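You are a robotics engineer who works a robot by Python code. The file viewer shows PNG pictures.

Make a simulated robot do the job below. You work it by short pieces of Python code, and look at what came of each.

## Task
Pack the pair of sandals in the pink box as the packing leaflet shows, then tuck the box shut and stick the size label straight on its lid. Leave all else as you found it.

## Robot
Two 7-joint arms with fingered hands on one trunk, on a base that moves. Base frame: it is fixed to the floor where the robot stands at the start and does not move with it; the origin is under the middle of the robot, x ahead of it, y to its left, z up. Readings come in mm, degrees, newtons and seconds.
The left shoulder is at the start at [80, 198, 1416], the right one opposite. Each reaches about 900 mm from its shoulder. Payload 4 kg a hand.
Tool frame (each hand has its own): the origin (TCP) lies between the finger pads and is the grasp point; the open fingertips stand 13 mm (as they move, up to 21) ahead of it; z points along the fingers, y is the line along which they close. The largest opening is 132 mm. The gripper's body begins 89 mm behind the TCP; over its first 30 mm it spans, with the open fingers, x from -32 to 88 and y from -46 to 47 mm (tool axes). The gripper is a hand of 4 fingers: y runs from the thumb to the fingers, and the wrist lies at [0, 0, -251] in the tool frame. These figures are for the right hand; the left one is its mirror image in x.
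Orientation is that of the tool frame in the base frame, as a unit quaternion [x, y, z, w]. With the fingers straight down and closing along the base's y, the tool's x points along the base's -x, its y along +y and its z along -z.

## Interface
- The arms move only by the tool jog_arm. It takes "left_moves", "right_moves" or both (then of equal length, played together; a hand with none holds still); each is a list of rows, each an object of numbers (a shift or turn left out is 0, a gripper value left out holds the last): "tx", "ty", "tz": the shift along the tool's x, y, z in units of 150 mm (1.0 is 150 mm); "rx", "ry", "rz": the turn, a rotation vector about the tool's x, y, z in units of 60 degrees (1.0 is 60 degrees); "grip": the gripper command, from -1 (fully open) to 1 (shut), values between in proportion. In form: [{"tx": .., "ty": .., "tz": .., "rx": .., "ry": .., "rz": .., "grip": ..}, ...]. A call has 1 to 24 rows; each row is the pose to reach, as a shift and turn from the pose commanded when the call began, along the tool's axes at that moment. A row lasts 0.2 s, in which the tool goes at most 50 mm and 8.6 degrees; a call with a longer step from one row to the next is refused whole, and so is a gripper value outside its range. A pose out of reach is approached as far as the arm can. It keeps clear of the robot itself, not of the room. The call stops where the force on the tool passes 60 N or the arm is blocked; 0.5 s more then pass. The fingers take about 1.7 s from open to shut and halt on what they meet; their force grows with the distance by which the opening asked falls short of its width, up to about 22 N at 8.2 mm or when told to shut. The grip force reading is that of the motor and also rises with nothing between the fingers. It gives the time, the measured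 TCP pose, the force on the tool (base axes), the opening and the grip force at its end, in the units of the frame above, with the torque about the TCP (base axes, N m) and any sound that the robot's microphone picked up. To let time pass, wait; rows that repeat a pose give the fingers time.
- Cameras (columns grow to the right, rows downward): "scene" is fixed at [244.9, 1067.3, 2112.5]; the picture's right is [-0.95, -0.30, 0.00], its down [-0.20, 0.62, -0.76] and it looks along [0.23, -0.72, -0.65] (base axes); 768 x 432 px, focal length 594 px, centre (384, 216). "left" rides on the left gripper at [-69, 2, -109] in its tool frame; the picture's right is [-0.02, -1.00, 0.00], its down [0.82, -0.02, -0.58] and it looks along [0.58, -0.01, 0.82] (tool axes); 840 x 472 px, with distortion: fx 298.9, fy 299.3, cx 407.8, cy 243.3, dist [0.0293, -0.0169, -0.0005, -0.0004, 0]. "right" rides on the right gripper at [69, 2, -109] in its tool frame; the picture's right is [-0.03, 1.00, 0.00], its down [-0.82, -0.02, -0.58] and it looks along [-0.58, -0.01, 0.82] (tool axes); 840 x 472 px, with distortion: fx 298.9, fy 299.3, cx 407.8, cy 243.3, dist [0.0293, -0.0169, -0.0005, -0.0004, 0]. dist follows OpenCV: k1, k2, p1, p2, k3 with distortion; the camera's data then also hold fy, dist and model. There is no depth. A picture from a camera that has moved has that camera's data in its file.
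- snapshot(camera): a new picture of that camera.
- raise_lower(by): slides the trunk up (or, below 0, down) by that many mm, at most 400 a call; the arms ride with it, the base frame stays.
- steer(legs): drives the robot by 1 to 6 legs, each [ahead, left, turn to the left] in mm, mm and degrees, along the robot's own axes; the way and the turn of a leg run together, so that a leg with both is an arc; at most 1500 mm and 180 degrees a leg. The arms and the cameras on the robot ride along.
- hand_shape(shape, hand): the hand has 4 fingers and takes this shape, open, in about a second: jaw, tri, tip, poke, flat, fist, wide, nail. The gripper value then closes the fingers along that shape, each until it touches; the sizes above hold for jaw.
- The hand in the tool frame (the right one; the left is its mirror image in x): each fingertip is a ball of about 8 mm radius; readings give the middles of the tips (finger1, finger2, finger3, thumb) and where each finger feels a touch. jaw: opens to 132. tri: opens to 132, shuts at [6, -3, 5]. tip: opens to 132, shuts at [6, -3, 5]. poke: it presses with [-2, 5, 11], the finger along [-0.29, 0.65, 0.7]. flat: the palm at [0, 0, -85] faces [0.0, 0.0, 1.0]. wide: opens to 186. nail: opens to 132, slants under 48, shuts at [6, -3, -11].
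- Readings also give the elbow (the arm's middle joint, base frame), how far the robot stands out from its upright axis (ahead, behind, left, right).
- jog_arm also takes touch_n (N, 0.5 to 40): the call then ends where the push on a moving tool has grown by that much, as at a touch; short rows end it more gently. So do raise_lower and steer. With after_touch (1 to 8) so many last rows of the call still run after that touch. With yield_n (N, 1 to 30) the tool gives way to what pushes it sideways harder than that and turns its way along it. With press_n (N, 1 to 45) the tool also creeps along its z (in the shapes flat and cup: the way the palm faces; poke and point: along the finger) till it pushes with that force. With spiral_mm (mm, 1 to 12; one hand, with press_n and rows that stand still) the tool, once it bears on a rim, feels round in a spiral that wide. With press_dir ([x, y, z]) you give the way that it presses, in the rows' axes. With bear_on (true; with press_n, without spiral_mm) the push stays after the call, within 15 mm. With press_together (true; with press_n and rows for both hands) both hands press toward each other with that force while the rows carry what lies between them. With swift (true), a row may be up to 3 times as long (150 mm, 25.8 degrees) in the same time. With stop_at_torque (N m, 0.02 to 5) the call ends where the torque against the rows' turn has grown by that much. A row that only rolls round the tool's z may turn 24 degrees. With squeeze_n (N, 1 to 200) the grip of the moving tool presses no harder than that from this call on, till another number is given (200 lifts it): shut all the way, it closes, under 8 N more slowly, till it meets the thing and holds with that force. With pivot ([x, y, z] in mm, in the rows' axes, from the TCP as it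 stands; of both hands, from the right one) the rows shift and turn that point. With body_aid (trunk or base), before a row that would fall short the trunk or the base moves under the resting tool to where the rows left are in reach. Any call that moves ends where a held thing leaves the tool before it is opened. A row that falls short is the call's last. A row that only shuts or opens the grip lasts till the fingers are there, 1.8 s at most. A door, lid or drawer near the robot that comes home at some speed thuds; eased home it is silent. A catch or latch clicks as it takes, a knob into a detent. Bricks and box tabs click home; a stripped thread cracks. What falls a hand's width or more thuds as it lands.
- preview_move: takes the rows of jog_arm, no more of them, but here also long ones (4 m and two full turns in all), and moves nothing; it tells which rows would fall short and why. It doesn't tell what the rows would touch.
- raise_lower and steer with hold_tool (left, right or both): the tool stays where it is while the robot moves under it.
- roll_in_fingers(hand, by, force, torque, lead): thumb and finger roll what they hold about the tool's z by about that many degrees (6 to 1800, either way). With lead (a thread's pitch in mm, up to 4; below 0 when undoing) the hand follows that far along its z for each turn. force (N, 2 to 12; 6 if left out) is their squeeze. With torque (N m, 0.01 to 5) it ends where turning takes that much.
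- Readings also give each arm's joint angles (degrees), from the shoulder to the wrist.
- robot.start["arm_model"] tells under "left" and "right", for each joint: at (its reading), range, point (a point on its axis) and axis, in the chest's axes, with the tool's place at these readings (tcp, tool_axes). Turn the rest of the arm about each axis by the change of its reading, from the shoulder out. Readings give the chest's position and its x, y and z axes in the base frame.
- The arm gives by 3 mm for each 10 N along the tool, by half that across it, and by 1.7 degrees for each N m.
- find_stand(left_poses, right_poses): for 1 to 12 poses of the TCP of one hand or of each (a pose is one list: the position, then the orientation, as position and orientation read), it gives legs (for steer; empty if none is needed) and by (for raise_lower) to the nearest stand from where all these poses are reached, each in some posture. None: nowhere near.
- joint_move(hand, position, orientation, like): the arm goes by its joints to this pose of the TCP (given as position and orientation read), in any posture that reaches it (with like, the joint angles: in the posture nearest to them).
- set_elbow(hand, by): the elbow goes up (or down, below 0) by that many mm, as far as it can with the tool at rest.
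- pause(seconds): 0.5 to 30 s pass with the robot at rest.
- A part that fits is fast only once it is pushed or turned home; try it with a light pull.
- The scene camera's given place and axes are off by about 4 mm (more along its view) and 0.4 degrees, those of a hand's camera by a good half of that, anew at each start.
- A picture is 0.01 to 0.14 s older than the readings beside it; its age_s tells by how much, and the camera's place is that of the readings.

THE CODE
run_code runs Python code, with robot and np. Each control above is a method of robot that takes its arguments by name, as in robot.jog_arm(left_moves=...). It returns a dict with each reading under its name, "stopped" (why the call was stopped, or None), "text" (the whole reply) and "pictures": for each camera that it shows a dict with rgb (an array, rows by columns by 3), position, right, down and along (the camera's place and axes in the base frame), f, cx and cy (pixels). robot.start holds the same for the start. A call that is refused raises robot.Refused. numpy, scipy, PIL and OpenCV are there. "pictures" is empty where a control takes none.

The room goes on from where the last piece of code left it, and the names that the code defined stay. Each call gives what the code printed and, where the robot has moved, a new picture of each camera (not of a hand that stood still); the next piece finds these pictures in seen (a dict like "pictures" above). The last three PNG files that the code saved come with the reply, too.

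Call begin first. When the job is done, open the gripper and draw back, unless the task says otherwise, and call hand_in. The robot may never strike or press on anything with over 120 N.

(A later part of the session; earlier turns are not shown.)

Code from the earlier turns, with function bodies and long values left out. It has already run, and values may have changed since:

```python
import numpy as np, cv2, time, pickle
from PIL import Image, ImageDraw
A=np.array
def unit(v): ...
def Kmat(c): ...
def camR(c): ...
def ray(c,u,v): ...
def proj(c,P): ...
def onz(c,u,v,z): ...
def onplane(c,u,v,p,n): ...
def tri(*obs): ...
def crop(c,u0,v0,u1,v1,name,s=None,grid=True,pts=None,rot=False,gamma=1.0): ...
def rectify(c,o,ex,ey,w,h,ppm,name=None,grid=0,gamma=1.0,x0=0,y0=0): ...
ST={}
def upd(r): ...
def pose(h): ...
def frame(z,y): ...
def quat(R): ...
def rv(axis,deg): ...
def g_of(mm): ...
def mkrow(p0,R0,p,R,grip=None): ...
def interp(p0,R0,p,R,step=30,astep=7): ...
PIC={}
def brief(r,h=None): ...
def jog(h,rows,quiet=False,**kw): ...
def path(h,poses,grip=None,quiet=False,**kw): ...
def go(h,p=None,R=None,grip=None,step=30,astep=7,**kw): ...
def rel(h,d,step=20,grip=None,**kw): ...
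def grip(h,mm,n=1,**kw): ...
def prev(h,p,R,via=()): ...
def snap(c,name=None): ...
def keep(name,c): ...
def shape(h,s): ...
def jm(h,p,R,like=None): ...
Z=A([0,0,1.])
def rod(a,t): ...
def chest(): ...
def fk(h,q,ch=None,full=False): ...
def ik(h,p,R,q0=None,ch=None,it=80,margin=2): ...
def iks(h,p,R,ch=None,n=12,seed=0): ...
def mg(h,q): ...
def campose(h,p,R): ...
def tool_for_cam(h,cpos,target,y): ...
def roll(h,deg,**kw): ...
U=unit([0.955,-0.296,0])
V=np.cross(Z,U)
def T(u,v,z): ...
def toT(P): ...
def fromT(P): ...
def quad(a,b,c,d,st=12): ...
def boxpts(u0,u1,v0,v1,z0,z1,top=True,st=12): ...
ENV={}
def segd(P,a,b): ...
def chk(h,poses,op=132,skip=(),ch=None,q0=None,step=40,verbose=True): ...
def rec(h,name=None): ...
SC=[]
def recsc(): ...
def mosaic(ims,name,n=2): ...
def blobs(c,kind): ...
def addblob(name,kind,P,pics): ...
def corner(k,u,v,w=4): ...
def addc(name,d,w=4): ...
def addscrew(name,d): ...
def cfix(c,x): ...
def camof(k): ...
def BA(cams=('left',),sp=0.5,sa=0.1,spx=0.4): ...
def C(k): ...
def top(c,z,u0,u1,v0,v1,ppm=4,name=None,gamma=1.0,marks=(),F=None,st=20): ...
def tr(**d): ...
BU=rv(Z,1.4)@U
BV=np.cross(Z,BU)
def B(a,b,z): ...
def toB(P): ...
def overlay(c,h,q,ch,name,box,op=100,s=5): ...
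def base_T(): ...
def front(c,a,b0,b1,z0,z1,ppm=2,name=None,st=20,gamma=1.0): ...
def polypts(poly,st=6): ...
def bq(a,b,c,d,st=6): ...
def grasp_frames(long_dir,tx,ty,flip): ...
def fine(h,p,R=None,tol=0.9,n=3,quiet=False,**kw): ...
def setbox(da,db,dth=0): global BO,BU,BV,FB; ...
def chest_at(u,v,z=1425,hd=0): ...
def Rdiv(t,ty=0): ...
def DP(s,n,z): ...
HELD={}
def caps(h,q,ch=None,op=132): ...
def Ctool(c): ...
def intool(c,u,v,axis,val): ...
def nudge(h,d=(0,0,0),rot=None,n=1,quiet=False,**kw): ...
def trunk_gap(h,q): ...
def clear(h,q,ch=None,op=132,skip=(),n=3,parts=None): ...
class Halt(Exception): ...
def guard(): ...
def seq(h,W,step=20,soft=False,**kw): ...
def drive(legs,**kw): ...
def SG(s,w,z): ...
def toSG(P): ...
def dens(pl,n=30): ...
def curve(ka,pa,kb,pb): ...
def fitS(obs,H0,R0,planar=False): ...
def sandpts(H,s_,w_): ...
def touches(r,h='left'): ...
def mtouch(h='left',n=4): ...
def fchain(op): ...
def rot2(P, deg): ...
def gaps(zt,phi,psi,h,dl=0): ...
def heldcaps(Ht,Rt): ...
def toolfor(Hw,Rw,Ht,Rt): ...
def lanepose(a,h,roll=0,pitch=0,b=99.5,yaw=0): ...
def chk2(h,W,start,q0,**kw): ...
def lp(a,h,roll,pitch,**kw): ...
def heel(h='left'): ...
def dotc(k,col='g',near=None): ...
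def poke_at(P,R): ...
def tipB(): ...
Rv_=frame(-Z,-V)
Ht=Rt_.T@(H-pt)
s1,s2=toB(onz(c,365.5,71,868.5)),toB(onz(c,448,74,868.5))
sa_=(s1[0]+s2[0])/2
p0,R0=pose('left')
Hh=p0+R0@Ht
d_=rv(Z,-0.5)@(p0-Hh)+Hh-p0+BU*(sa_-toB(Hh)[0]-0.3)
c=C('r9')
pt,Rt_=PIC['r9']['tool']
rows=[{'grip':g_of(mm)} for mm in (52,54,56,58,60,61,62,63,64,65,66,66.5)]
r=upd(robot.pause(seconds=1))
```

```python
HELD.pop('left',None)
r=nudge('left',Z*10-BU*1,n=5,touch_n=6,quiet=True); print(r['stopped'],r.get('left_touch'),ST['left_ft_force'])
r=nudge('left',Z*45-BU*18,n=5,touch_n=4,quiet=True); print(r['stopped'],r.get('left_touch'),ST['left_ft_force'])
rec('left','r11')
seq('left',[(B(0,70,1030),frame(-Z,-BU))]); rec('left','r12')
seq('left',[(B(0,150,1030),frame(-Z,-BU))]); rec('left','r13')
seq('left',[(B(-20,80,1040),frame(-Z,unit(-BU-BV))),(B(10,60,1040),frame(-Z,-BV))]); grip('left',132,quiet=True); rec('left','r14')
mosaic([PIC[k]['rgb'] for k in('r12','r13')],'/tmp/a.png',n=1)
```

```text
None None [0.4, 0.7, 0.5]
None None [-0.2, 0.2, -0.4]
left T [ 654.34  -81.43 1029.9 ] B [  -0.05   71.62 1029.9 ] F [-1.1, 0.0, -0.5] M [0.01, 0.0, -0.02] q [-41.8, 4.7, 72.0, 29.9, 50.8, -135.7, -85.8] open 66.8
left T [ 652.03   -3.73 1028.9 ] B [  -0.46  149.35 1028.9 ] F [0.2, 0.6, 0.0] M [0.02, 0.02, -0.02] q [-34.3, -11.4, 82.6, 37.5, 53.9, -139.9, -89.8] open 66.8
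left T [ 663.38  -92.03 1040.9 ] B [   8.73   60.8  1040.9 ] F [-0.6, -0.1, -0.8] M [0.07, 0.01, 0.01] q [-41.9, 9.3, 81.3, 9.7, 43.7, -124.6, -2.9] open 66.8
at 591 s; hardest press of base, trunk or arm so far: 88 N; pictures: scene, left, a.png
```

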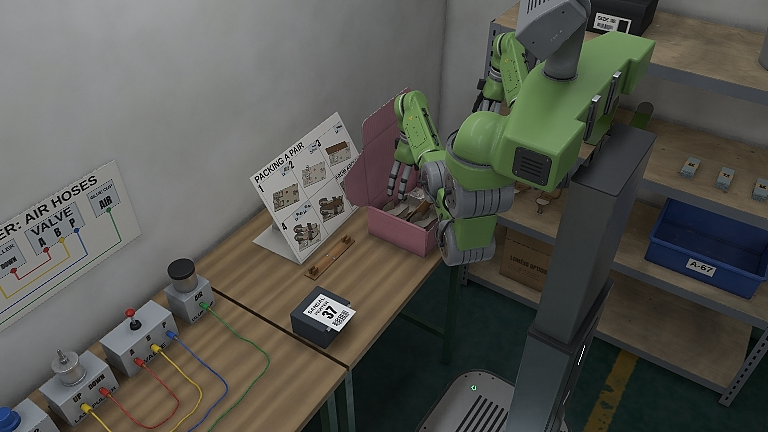

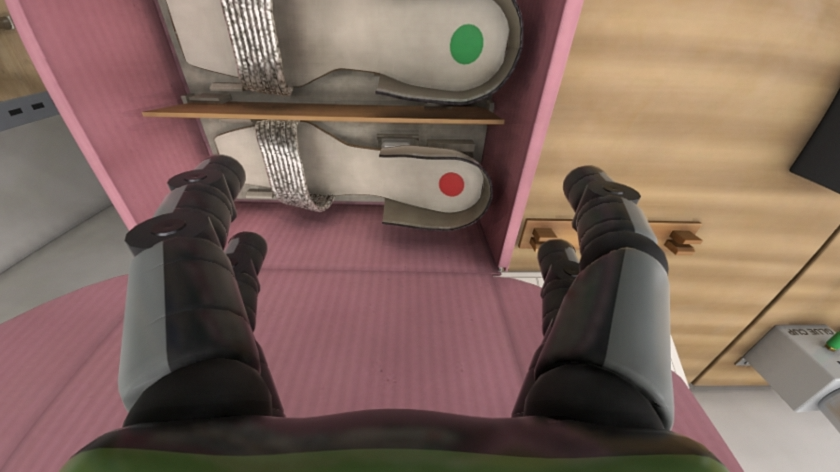

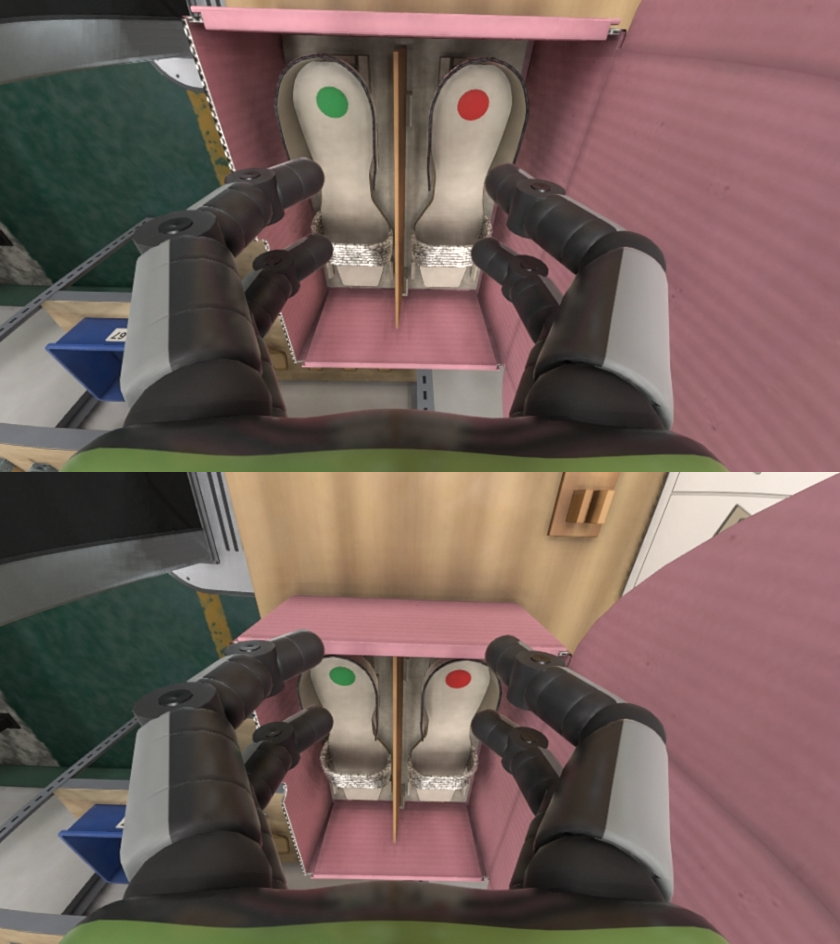

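```python
def dots(keys):
    for col,a0 in(('g',-50),('r',50)):
        dd={}
        for k in keys:
            uv=proj(C(k),B(a0,97.5,914))[0]
            try:
                x=dotc(k,col,uv)
                if np.hypot(*(A(x)-uv))<15: dd[k]=x
            except Exception as e: pass
        P,e=tr(**dd); print(col,toB(P)-[0,0,855.5],e,list(dd))
dots(['r11','r12','r13','r14'])
print([toB(onz(C('r12'),u,v,925.5)) for u,v in[(396.5,46),(397,331)]],[toB(onz(C('r14'),u,v,925.5)) for u,v in[(503,122),(143,114)]])
crop(C('r12'),170,0,660,390,'/tmp/a.png',s=3,gamma=0.8)
```

```text
g [-53.6   97.    58.93] [1.24 1.3  0.16 0.47] ['r11', 'r12', 'r13', 'r14']
r [44.38 97.82 59.13] [1.05 1.37 0.25 0.25] ['r11', 'r12', 'r13', 'r14']
[array([ -9.68, 130.46, 925.5 ]), array([  -8.23, -132.38,  925.5 ])] [array([ -8.4 , 128.33, 925.5 ]), array([  -7.34, -126.51,  925.5 ])]
at 591 s; hardest press of base, trunk or arm so far: 88 N; pictures: a.png
```

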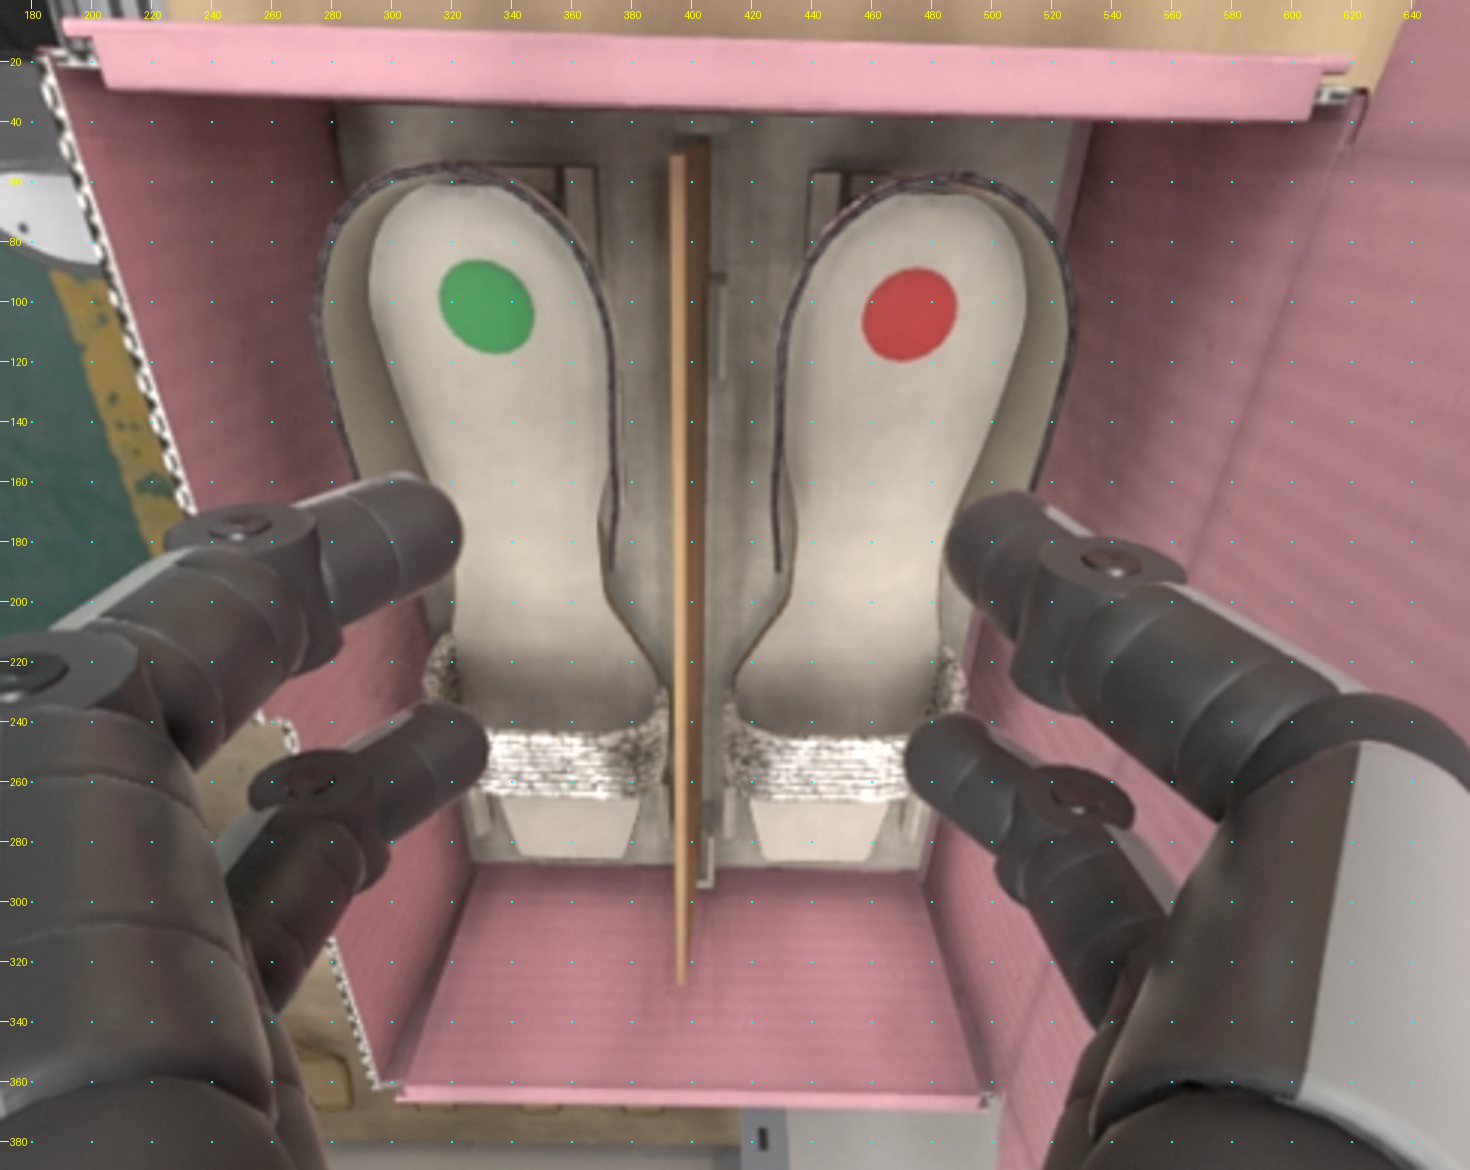

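```python
setbox(-4.6,0,0)
seq('left',[(B(0,60,1040),frame(-Z,-BV))]); shape('left','poke')
Rk=frame(-Z*np.cos(np.radians(20))+BV*np.sin(np.radians(20)),-BV)
P0_=B(49,93,855.5+66)
seq('left',[poke_at(P0_+Z*80,Rk)])
r=go('left',*poke_at(P0_+Z*12,Rk),step=10,touch_n=3,quiet=True); print(r['stopped']); fine('left',*poke_at(P0_+Z*9,Rk)); print(tipB())
r=nudge('left',-Z*12,n=8,touch_n=2,quiet=True); print(r['stopped'],tipB(),r.get('left_touch'))
for i in range(5):
    r=nudge('left',-Z*1.2,n=1,quiet=True); r=upd(robot.pause(seconds=0.5))
    print(tipB(),r['left_mean force'],r.get('left_touch'))
    if r['left_mean force'][2]>7: break
r=nudge('left',Z*70,n=4,quiet=True)
Rk=frame(-Z,-BV)
seq('left',[poke_at(B(-25,10,990),Rk)])
rec('left','p9');None
```

```text
box at [ 651.54 -153.14    0.  ] 1.3999999999999968
left T [ 649.13  -94.35 1039.3 ] B [  -0.97   58.83 1039.3 ] F [0.1, -0.4, 0.0] M [0.01, 0.02, -0.01] q [-43.1, 6.2, 84.1, 10.1, 43.8, -124.8, -1.2] open 131.5
left p=[ 593.2 -282.4 1039.4] z=[-0.002, 0.0, -1.0] y=[-0.267, -0.964, 0.0] F=[-0.4, 0.1, 0.1] M=[0.01, 0.02, -0.03] open=0.0 gf=0.0
left T [ 700.23  -59.25 1007.3 ] B [  50.97   92.67 1007.3 ] F [0.2, 0.3, -0.7] M [-0.01, -0.01, -0.01] q [-43.3, 33.2, 53.8, 1.6, 31.7, -128.7, -0.6] open 0.0
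None
left at T [699.16 -59.16 936.5 ] B [ 49.9   92.79 936.5 ] F [0.6, 0.6, 0.7]
[48.1  92.77 74.61]
stopped in row 7 (left hand): the force on the tool changed by as much as was asked; the commanded pose now lies on the row's line, as far along as the tool got [49.31 92.91 66.61] [None, None, None, [-0.9, 0.8, 16.6]]
[48.13 92.68 66.61] [-0.05, -0.09, 2.35] [None, None, None, [-0.3, -0.2, 16.1]]
[48.28 92.19 66.31] [0.33, 0.18, 4.49] [None, None, None, [-1.0, -0.3, 16.2]]
[48.59 92.19 66.31] [-0.51, 0.74, 7.07] [None, None, None, [-0.5, -0.9, 15.5]]
left T [ 628.18 -144.29  995.2 ] B [-23.14   9.41 995.2 ] F [0.2, -0.2, -1.0] M [-0.03, 0.0, 0.02] q [-48.7, 12.9, 73.1, 8.1, 38.2, -115.4, -1.1] open 0.0
at 608 s; hardest press of base, trunk or arm so far: 88 N; pictures: scene, left
```

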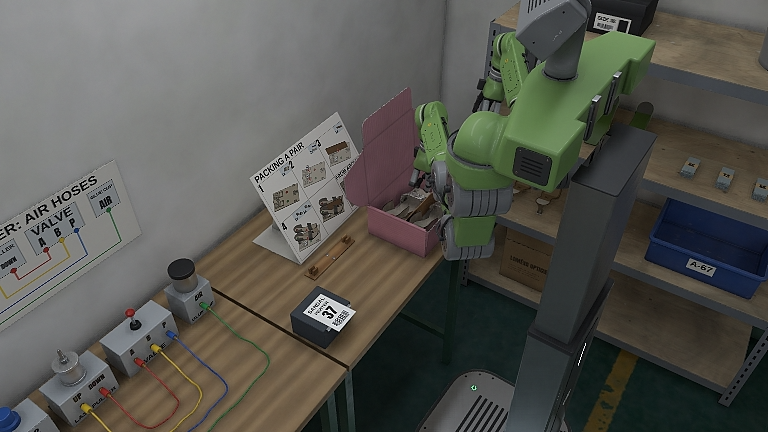

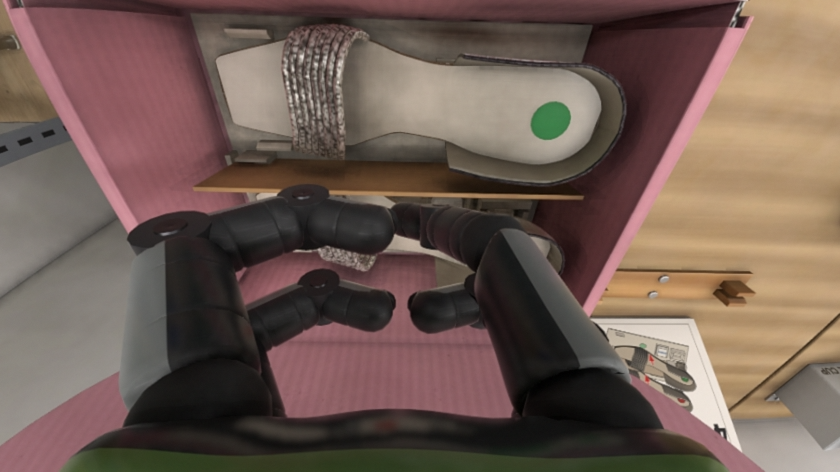

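```python
seq('left',[poke_at(B(-25,-15,975),Rk)])
r=go('left',*poke_at(B(-25,-15,919),Rk),step=12,touch_n=3,quiet=True); print(r['stopped']); fine('left',*poke_at(B(-22,-15,919),Rk)); print(tipB())
r=go('left',*poke_at(B(-15,-15,919),Rk),step=3,quiet=True); print(tipB())
r=nudge('left',BU*(-11.3-tipB()[0]),n=3,quiet=True); print(tipB(),ST['left_ft_force'])
nudge('left',-BU*8,n=2,quiet=True); nudge('left',Z*100,n=4,quiet=True)
seq('left',[(B(-20,40,1040),frame(-Z,-BV))])
shape('left','jaw')
seq('left',[(B(-10,70,1035),frame(-Z,unit(-BU-BV))),(B(0,75,1030),frame(-Z,-BU))])
rec('left','r15')
crop(C('r15'),170,0,660,390,'/tmp/a.png',s=3,gamma=0.8)
```

```text
left T [ 628.73 -163.28  981.3 ] B [-23.06  -9.58 981.3 ] F [-0.2, -0.3, 0.6] M [0.03, -0.03, -0.01] q [-50.2, 18.5, 65.6, 7.4, 36.3, -111.9, -1.5] open 0.0
None
left at T [ 632.24 -166.17  926.1 ] B [-19.61 -12.56 926.1 ] F [-0.3, 1.0, 0.1]
[-21.43 -14.74  64.6 ]
[-15.71 -14.71  61.6 ]
[-11.64 -15.84  62.3 ] [0.4, -0.1, 0.5]
left T [ 629.43 -113.54 1040.4 ] B [ -21.13   40.12 1040.4 ] F [-0.3, -0.5, -0.2] M [0.0, -0.01, 0.0] q [-46.4, 6.4, 86.9, 5.6, 42.2, -122.1, 0.3] open 0.0
left p=[ 568.1 -295.2 1040.7] z=[0.002, -0.002, -1.0] y=[-0.273, -0.962, 0.002] F=[-0.5, 0.0, 0.4] M=[-0.02, -0.02, -0.01] open=131.1 gf=0.0
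left T [ 650.17  -78.12 1030.5 ] B [   0.47   75.04 1030.5 ] F [0.0, 0.6, -0.3] M [0.03, -0.02, -0.05] q [-41.7, 2.0, 79.1, 23.2, 48.0, -131.4, -88.5] open 130.6
at 623 s; hardest press of base, trunk or arm so far: 88 N; pictures: scene, left, a.png
```

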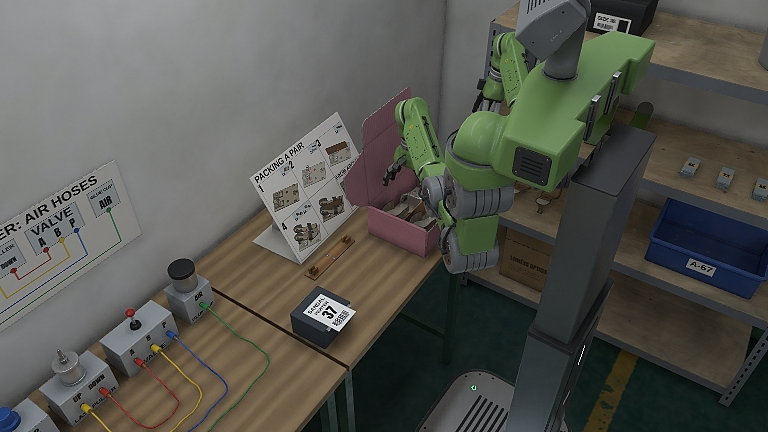

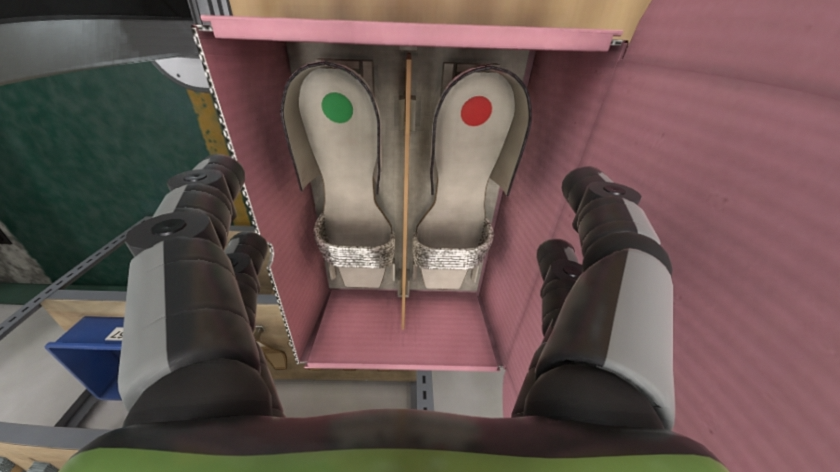

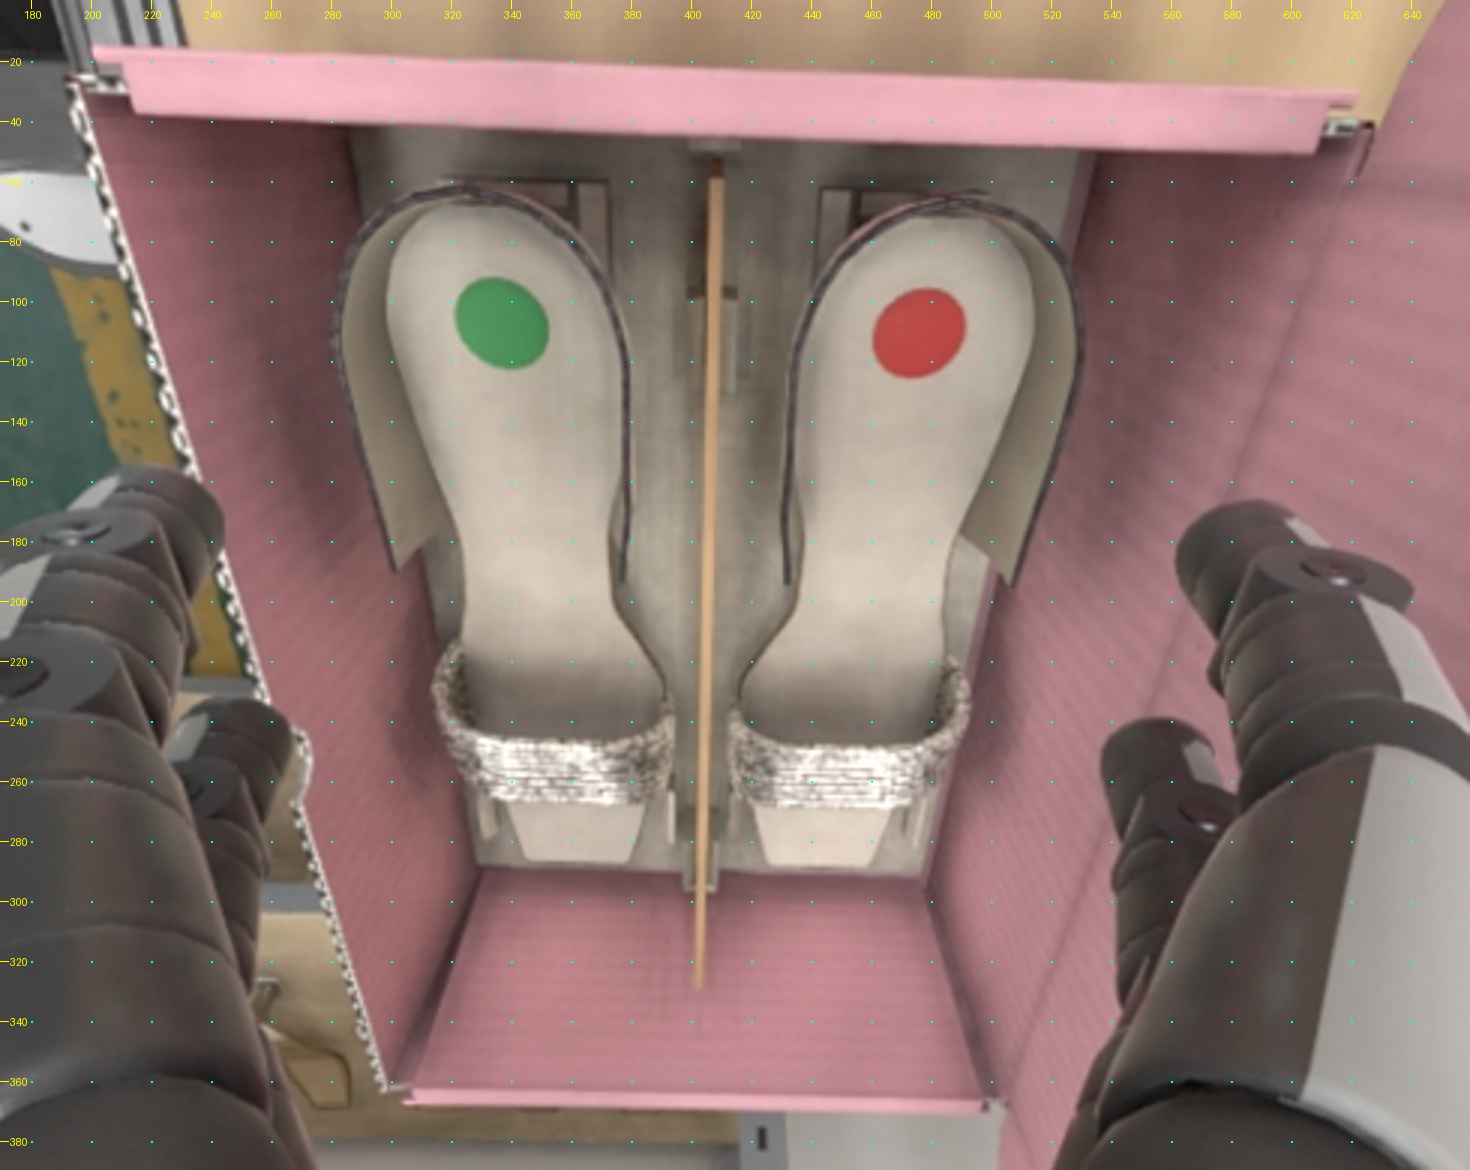

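```python
dots(['r15','p9','r12'])
seq('left',[(B(-20,120,1050),frame(-Z,unit(-BU-BV))),(T(620,60,1055),Rv_)])
def Rfd(el,yaw=0,rl=0):
    """fingers forward, el deg below the horizontal, yaw to the left; y=-V when rl=0"""
    return rv(Z,yaw)@frame(U*np.cos(np.radians(el))-Z*np.sin(np.radians(el)),-V)@rv([0,0,1],rl)
print(pose('right')[1].T@U, pose('right')[1].T@V, pose('right')[1].T@Z)
for bu,bv in[(60,-140),(100,-140),(140,-140)]:
    ch=chest_at(bu,bv,1410); print('---',bu,bv)
    for h,sg in(('left',1),('right',-1)):
        for nm,p,R in[('flat',B(110,sg*215,1080),Rfd(10,-sg*75)),('mid',B(50,sg*195,1080),Rfd(10,-sg*40)),('fold',B(25,sg*137,1080),Rfd(10,-sg*5)),('down',B(-20,sg*137,1000),Rfd(45,-sg*5))]:
            if sg<0: R=R@rv([0,0,1],180)
            o=iks(h,p,R,ch)
            if len(o): 
                q=o[0] if not isinstance(o[0],tuple) else o[0][-1]
                print(h,nm,len(o),o[0])
            else: print(h,nm,'none')
```

```text
g [-49.17  96.67  61.97] [0.54 0.26 0.78] ['r15', 'p9', 'r12']
r [ 35.6  108.41 119.4 ] [0.14 0.14] ['r15', 'r12']
left T [ 619.6    59.71 1056.5 ] B [ -26.73  213.57 1056.5 ] F [-0.6, 0.2, 0.4] M [-0.02, 0.0, -0.01] q [-29.3, -30.2, 96.3, 47.1, 61.5, -149.9, 1.4] open 130.6
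[-0.82 -0.55  0.14] [-0.53  0.83  0.18] [-0.21  0.07 -0.97]
--- 60 -140
left flat none
left mid 8 [  21.47   -3.16   26.08   77.8    94.76  -76.16 -141.51]
left fold 8 [-10.09 -22.89  28.42  97.1   -6.   -26.92 -70.44]
left down 7 [-10.59 -23.9   42.03  91.6   17.24 -76.68 -62.6 ]
right flat none
right mid 8 [  23.99    4.49   16.56   80.25 -128.63   79.28   -5.57]
right fold 7 [ -5.16 -46.57  75.81  59.55   1.62 -10.23 -86.5 ]
right down 7 [ -5.68 -15.08  26.84 101.33 156.47  80.63  67.68]
--- 100 -140
left flat 8 [  25.63   46.79    8.62   21.06  119.14 -120.99 -153.78]
left mid 8 [  23.81  -10.57   27.62   84.93   96.09  -79.34 -139.76]
left fold 7 [-11.66 -29.66  27.65 104.04 -10.15 -26.7  -66.4 ]
left down 7 [-12.1  -31.75  42.75  98.52  16.03 -76.57 -61.06]
right flat none
right mid 7 [  26.46  -27.83   80.34   32.11  103.32  -77.81 -159.4 ]
right fold 6 [ -5.94 -52.17  69.05  73.58  -1.81 -12.2  -82.01]
right down 7 [ -6.5  -20.64  24.2  110.18 155.55  81.46  68.16]
--- 140 -140
left flat 8 [  27.48   28.08   23.4    33.52  123.58 -126.62 -142.31]
left mid 8 [  26.69  -17.39   28.28   91.72   98.08  -82.95 -138.63]
left fold 7 [-13.81 -36.01  25.99 110.6  -16.67 -25.95 -60.2 ]
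left down 7 [-14.1  -39.17  42.28 105.48  14.13 -75.69 -59.17]
right flat 7 [  28.86   37.63   30.73    4.25  119.56 -124.37 -156.29]
right mid 7 [  29.44  -38.4    84.53   38.43  104.61  -81.52 -158.63]
right fold 7 [ -7.07 -56.02  60.7   86.74  -6.66 -13.48 -76.43]
right down 7 [ -7.57 -25.61  20.16 119.09 154.77  81.38  69.25]
at 626 s; hardest press of base, trunk or arm so far: 88 N; pictures: scene, left
```

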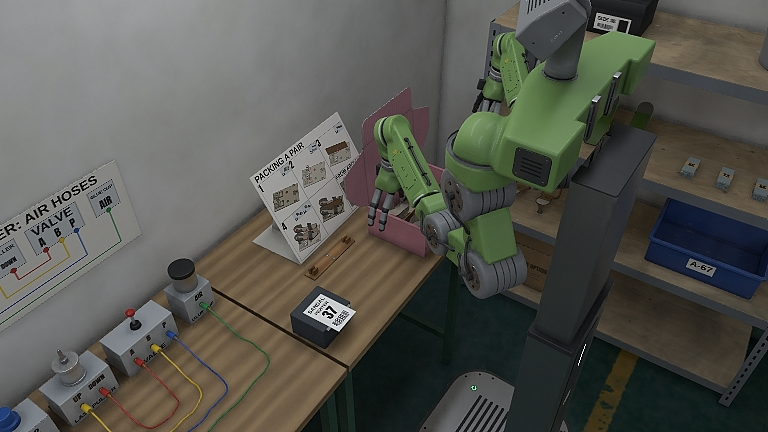

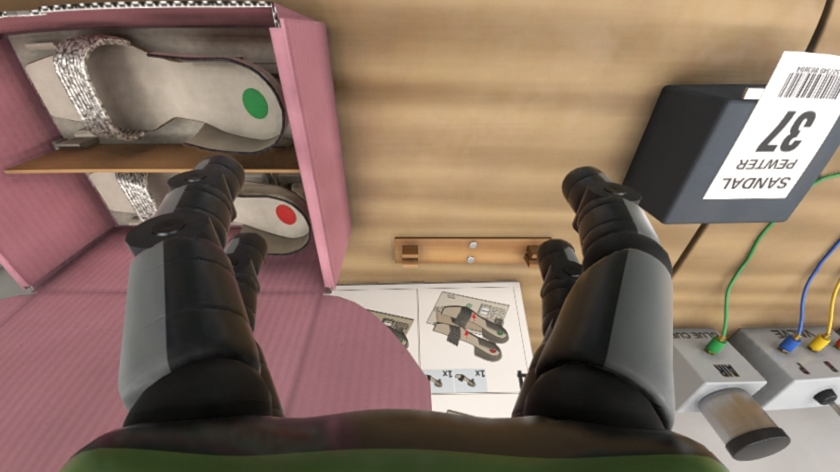

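```python
def lidframe(th):
    """th: lid angle from closed (deg). returns hinge point, dir along lid, inner normal"""
    t=np.radians(th); e=-BU*np.cos(t)+Z*np.sin(t); n=-BU*np.sin(t)-Z*np.cos(t)
    return B(101,0,960),e,n
def lidpts(th,wl=0,wr=0,fl=0):
    O,e,n=lidframe(th); P=[O+e*s+BV*b for s in np.arange(0,201,8) for b in np.arange(-135,136,9)]
    for sg,w in((1,wl),(-1,wr)):
        dw=BV*sg*np.cos(np.radians(w))+n*np.sin(np.radians(w))
        for s in np.arange(8,200,8):
            m=min(98,98*s/70,98*(205-s)/40)
            P+=[O+e*s+BV*sg*135+dw*t for t in np.arange(0,m+1,7)]
    df=e*np.cos(np.radians(fl))+n*np.sin(np.radians(fl))
    P+=[O+e*200+df*t+BV*b for t in np.arange(0,79,7.8) for b in np.arange(-130,131,10)]
    return A(P)
sc=recsc(); PIC['sc_pack']=SC[-1] if isinstance(SC,list) else sc
cs_=C('sc_pack')
crop(cs_,330,70,480,270,'/tmp/a.png',s=5)
for th in(90,95,100):
    O,e,n=lidframe(th); print(th,proj(cs_,A([O+e*278-BV*100,O+e*278+BV*100,O+e*120+BV*233])).round(1).tolist())
ENV['lid']=lidpts(96)
ch=chest_at(140,-140,1402)
for h,(p,R) in(('left',pose('left')),('right',(T(635,-450,1095),pose('right')[1]))):
    o=ik(h,p,R,A(ST[h+'_joint angles']),ch); print(h,np.round(o[0]),np.round(o[1:],1),clear(h,o[0],ch))
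chk('right',[(T(635,-450,1095),pose('right')[1])])
```

```text
90 [[413.7, 91.1], [375.9, 120.9], [349.7, 190.5]]
95 [[406.8, 89.2], [368.7, 118.7], [346.7, 189.4]]
100 [[400.0, 87.9], [361.7, 117.1], [343.8, 188.5]]
left [   0.  -20.   86.   49.   66. -155.  -24.] [0. 0.] [(60, 'TRUNK', 'j3'), (84, 'box', 'tip'), (107, 'sandGbox', 'tip')]
right [ 22. -13.  82.  52. 124. 160. -29.] [0.1 0. ] [(78, 'TRUNK', 'j3'), (134, 'lid', 'tip'), (148, 'shelf', 'wr')]
[ 635. -450. 1095.] q [ 48.   0.  82.  32. 127. 156. -52.] err 0.0 worst [(93, 'TRUNK', 'j3'), (134, 'lid', 'tip'), (149, 'box', 'tip')] end [(113, 'TRUNK', 'j3'), (134, 'lid', 'tip'), (148, 'shelf', 'wr')]
at 626 s; hardest press of base, trunk or arm so far: 88 N; pictures: a.png
```

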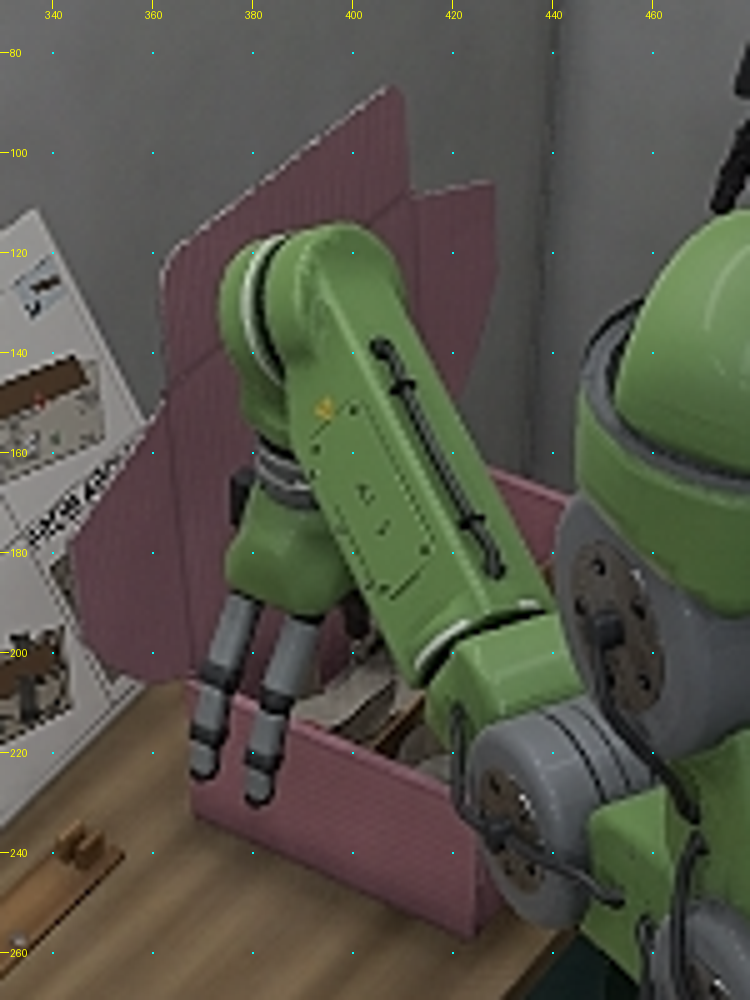

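```python
ENV['lid']=lidpts(97)
seq('right',[(T(635,-450,1095),pose('right')[1])])
drive([[-72,-188,0]],hold_tool='both')
print(toT(pose('left')[0]),toT(pose('right')[0]),ST['left_joint angles'],ST['right_joint angles'],ST['chest position'])
for el,yw,p in[(50,-20,T(560,20,1150)),(35,-20,T(560,0,1150)),(50,-30,T(540,-30,1120))]:
    print(el,yw); chk('left',[(p,Rfd(el,yw))])
```

```text
right T [ 635.26 -450.21 1094.8 ] B [ -23.53 -296.58 1094.8 ] F [0.0, -0.5, 0.4] M [-0.03, -0.02, 0.01] q [47.8, 0.0, 82.8, 31.7, 126.7, 156.7, -52.8] open 131.9
base [ 139.17 -138.93 1401.7 ] [84.4, -171.7, -17.7] {}
[ 621.52   59.57 1056.1 ] [ 634.94 -450.52 1095.1 ] [0.3, -20.8, 88.9, 46.3, 63.7, -152.7, -26.1] [22.1, -12.2, 81.8, 51.8, 123.3, 160.2, -29.4] [91.8, -173.9, 1401.7]
50 -20
[ 560.   20. 1150.] q [   6.  -51.   68.  119.   59. -123.  -65.] err 0.1 worst [(34, 'TRUNK', 'j3'), (161, 'lid', 'tip'), (168, 'box', 'tip')] end [(34, 'TRUNK', 'j3'), (161, 'lid', 'tip'), (168, 'box', 'tip')]
35 -20
[ 560.    0. 1150.] q [  5. -52.  47. 134.  49. -93. -81.] err 0.1 worst [(35, 'TRUNK', 'j3'), (164, 'lid', 'tip'), (166, 'box', 'tip')] end [(35, 'TRUNK', 'j3'), (164, 'lid', 'tip'), (166, 'box', 'tip')]
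50 -30
[ 540.  -30. 1120.] q [  -2.  -52.   61.  123.   56. -116.  -72.] err 0.1 worst [(54, 'TRUNK', 'j3'), (97, 'box', 'tip'), (119, 'sandGbox', 'tip')] end [(58, 'TRUNK', 'j3'), (145, 'box', 'tip'), (167, 'lid', 'tip')]
at 632 s; hardest press of base, trunk or arm so far: 88 N; pictures: scene, right
```

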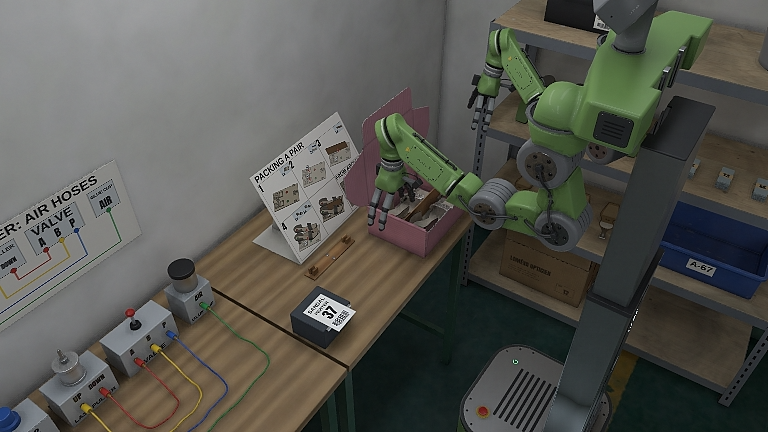

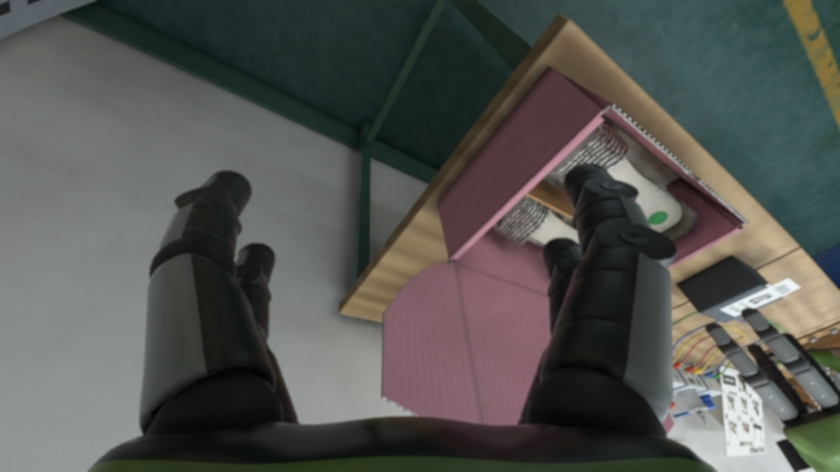

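```python
seq('left',[(T(540,-30,1120),Rfd(55,-28))]); rec('left','L1')
c=C('L1')
Image.fromarray(c['rgb'][::-1,::-1]).resize((1260,708),Image.LANCZOS).save('/tmp/a.png')
def lidview(c,th,name=None,ppm=2,b0=-250,b1=250,s0=-10,s1=300):
    O,e,n=lidframe(th)
    im=rectify(c,O+e*s1+BV*b1,-BV,-e,b1-b0,s1-s0,ppm)
    I=Image.fromarray(im); D=ImageDraw.Draw(I)
    for b in range(-240,241,20):
        if b0<b<b1: D.text(((b1-b)*ppm-8,0),str(b),fill=(255,255,0))
        for s in range(0,s1,20):
            x,y=(b1-b)*ppm,(s1-s)*ppm; D.rectangle([x-1,y-1,x,y],fill=(0,255,255))
    for s in range(0,s1,20): D.text((0,(s1-s)*ppm-5),str(s),fill=(255,255,0))
    if name: I.save(name)
    return np.asarray(I)
lidview(c,97,'/tmp/b.png',ppm=3);None
```

```text
left T [ 538.79  -30.87 1120.4 ] B [-109.73  124.99 1120.4 ] F [0.3, 0.2, -0.8] M [-0.03, 0.03, 0.0] q [-5.8, -52.1, 66.9, 117.8, 55.2, -123.2, -63.6] open 130.6
at 634 s; hardest press of base, trunk or arm so far: 88 N; pictures: scene, left, a.png, b.png
```

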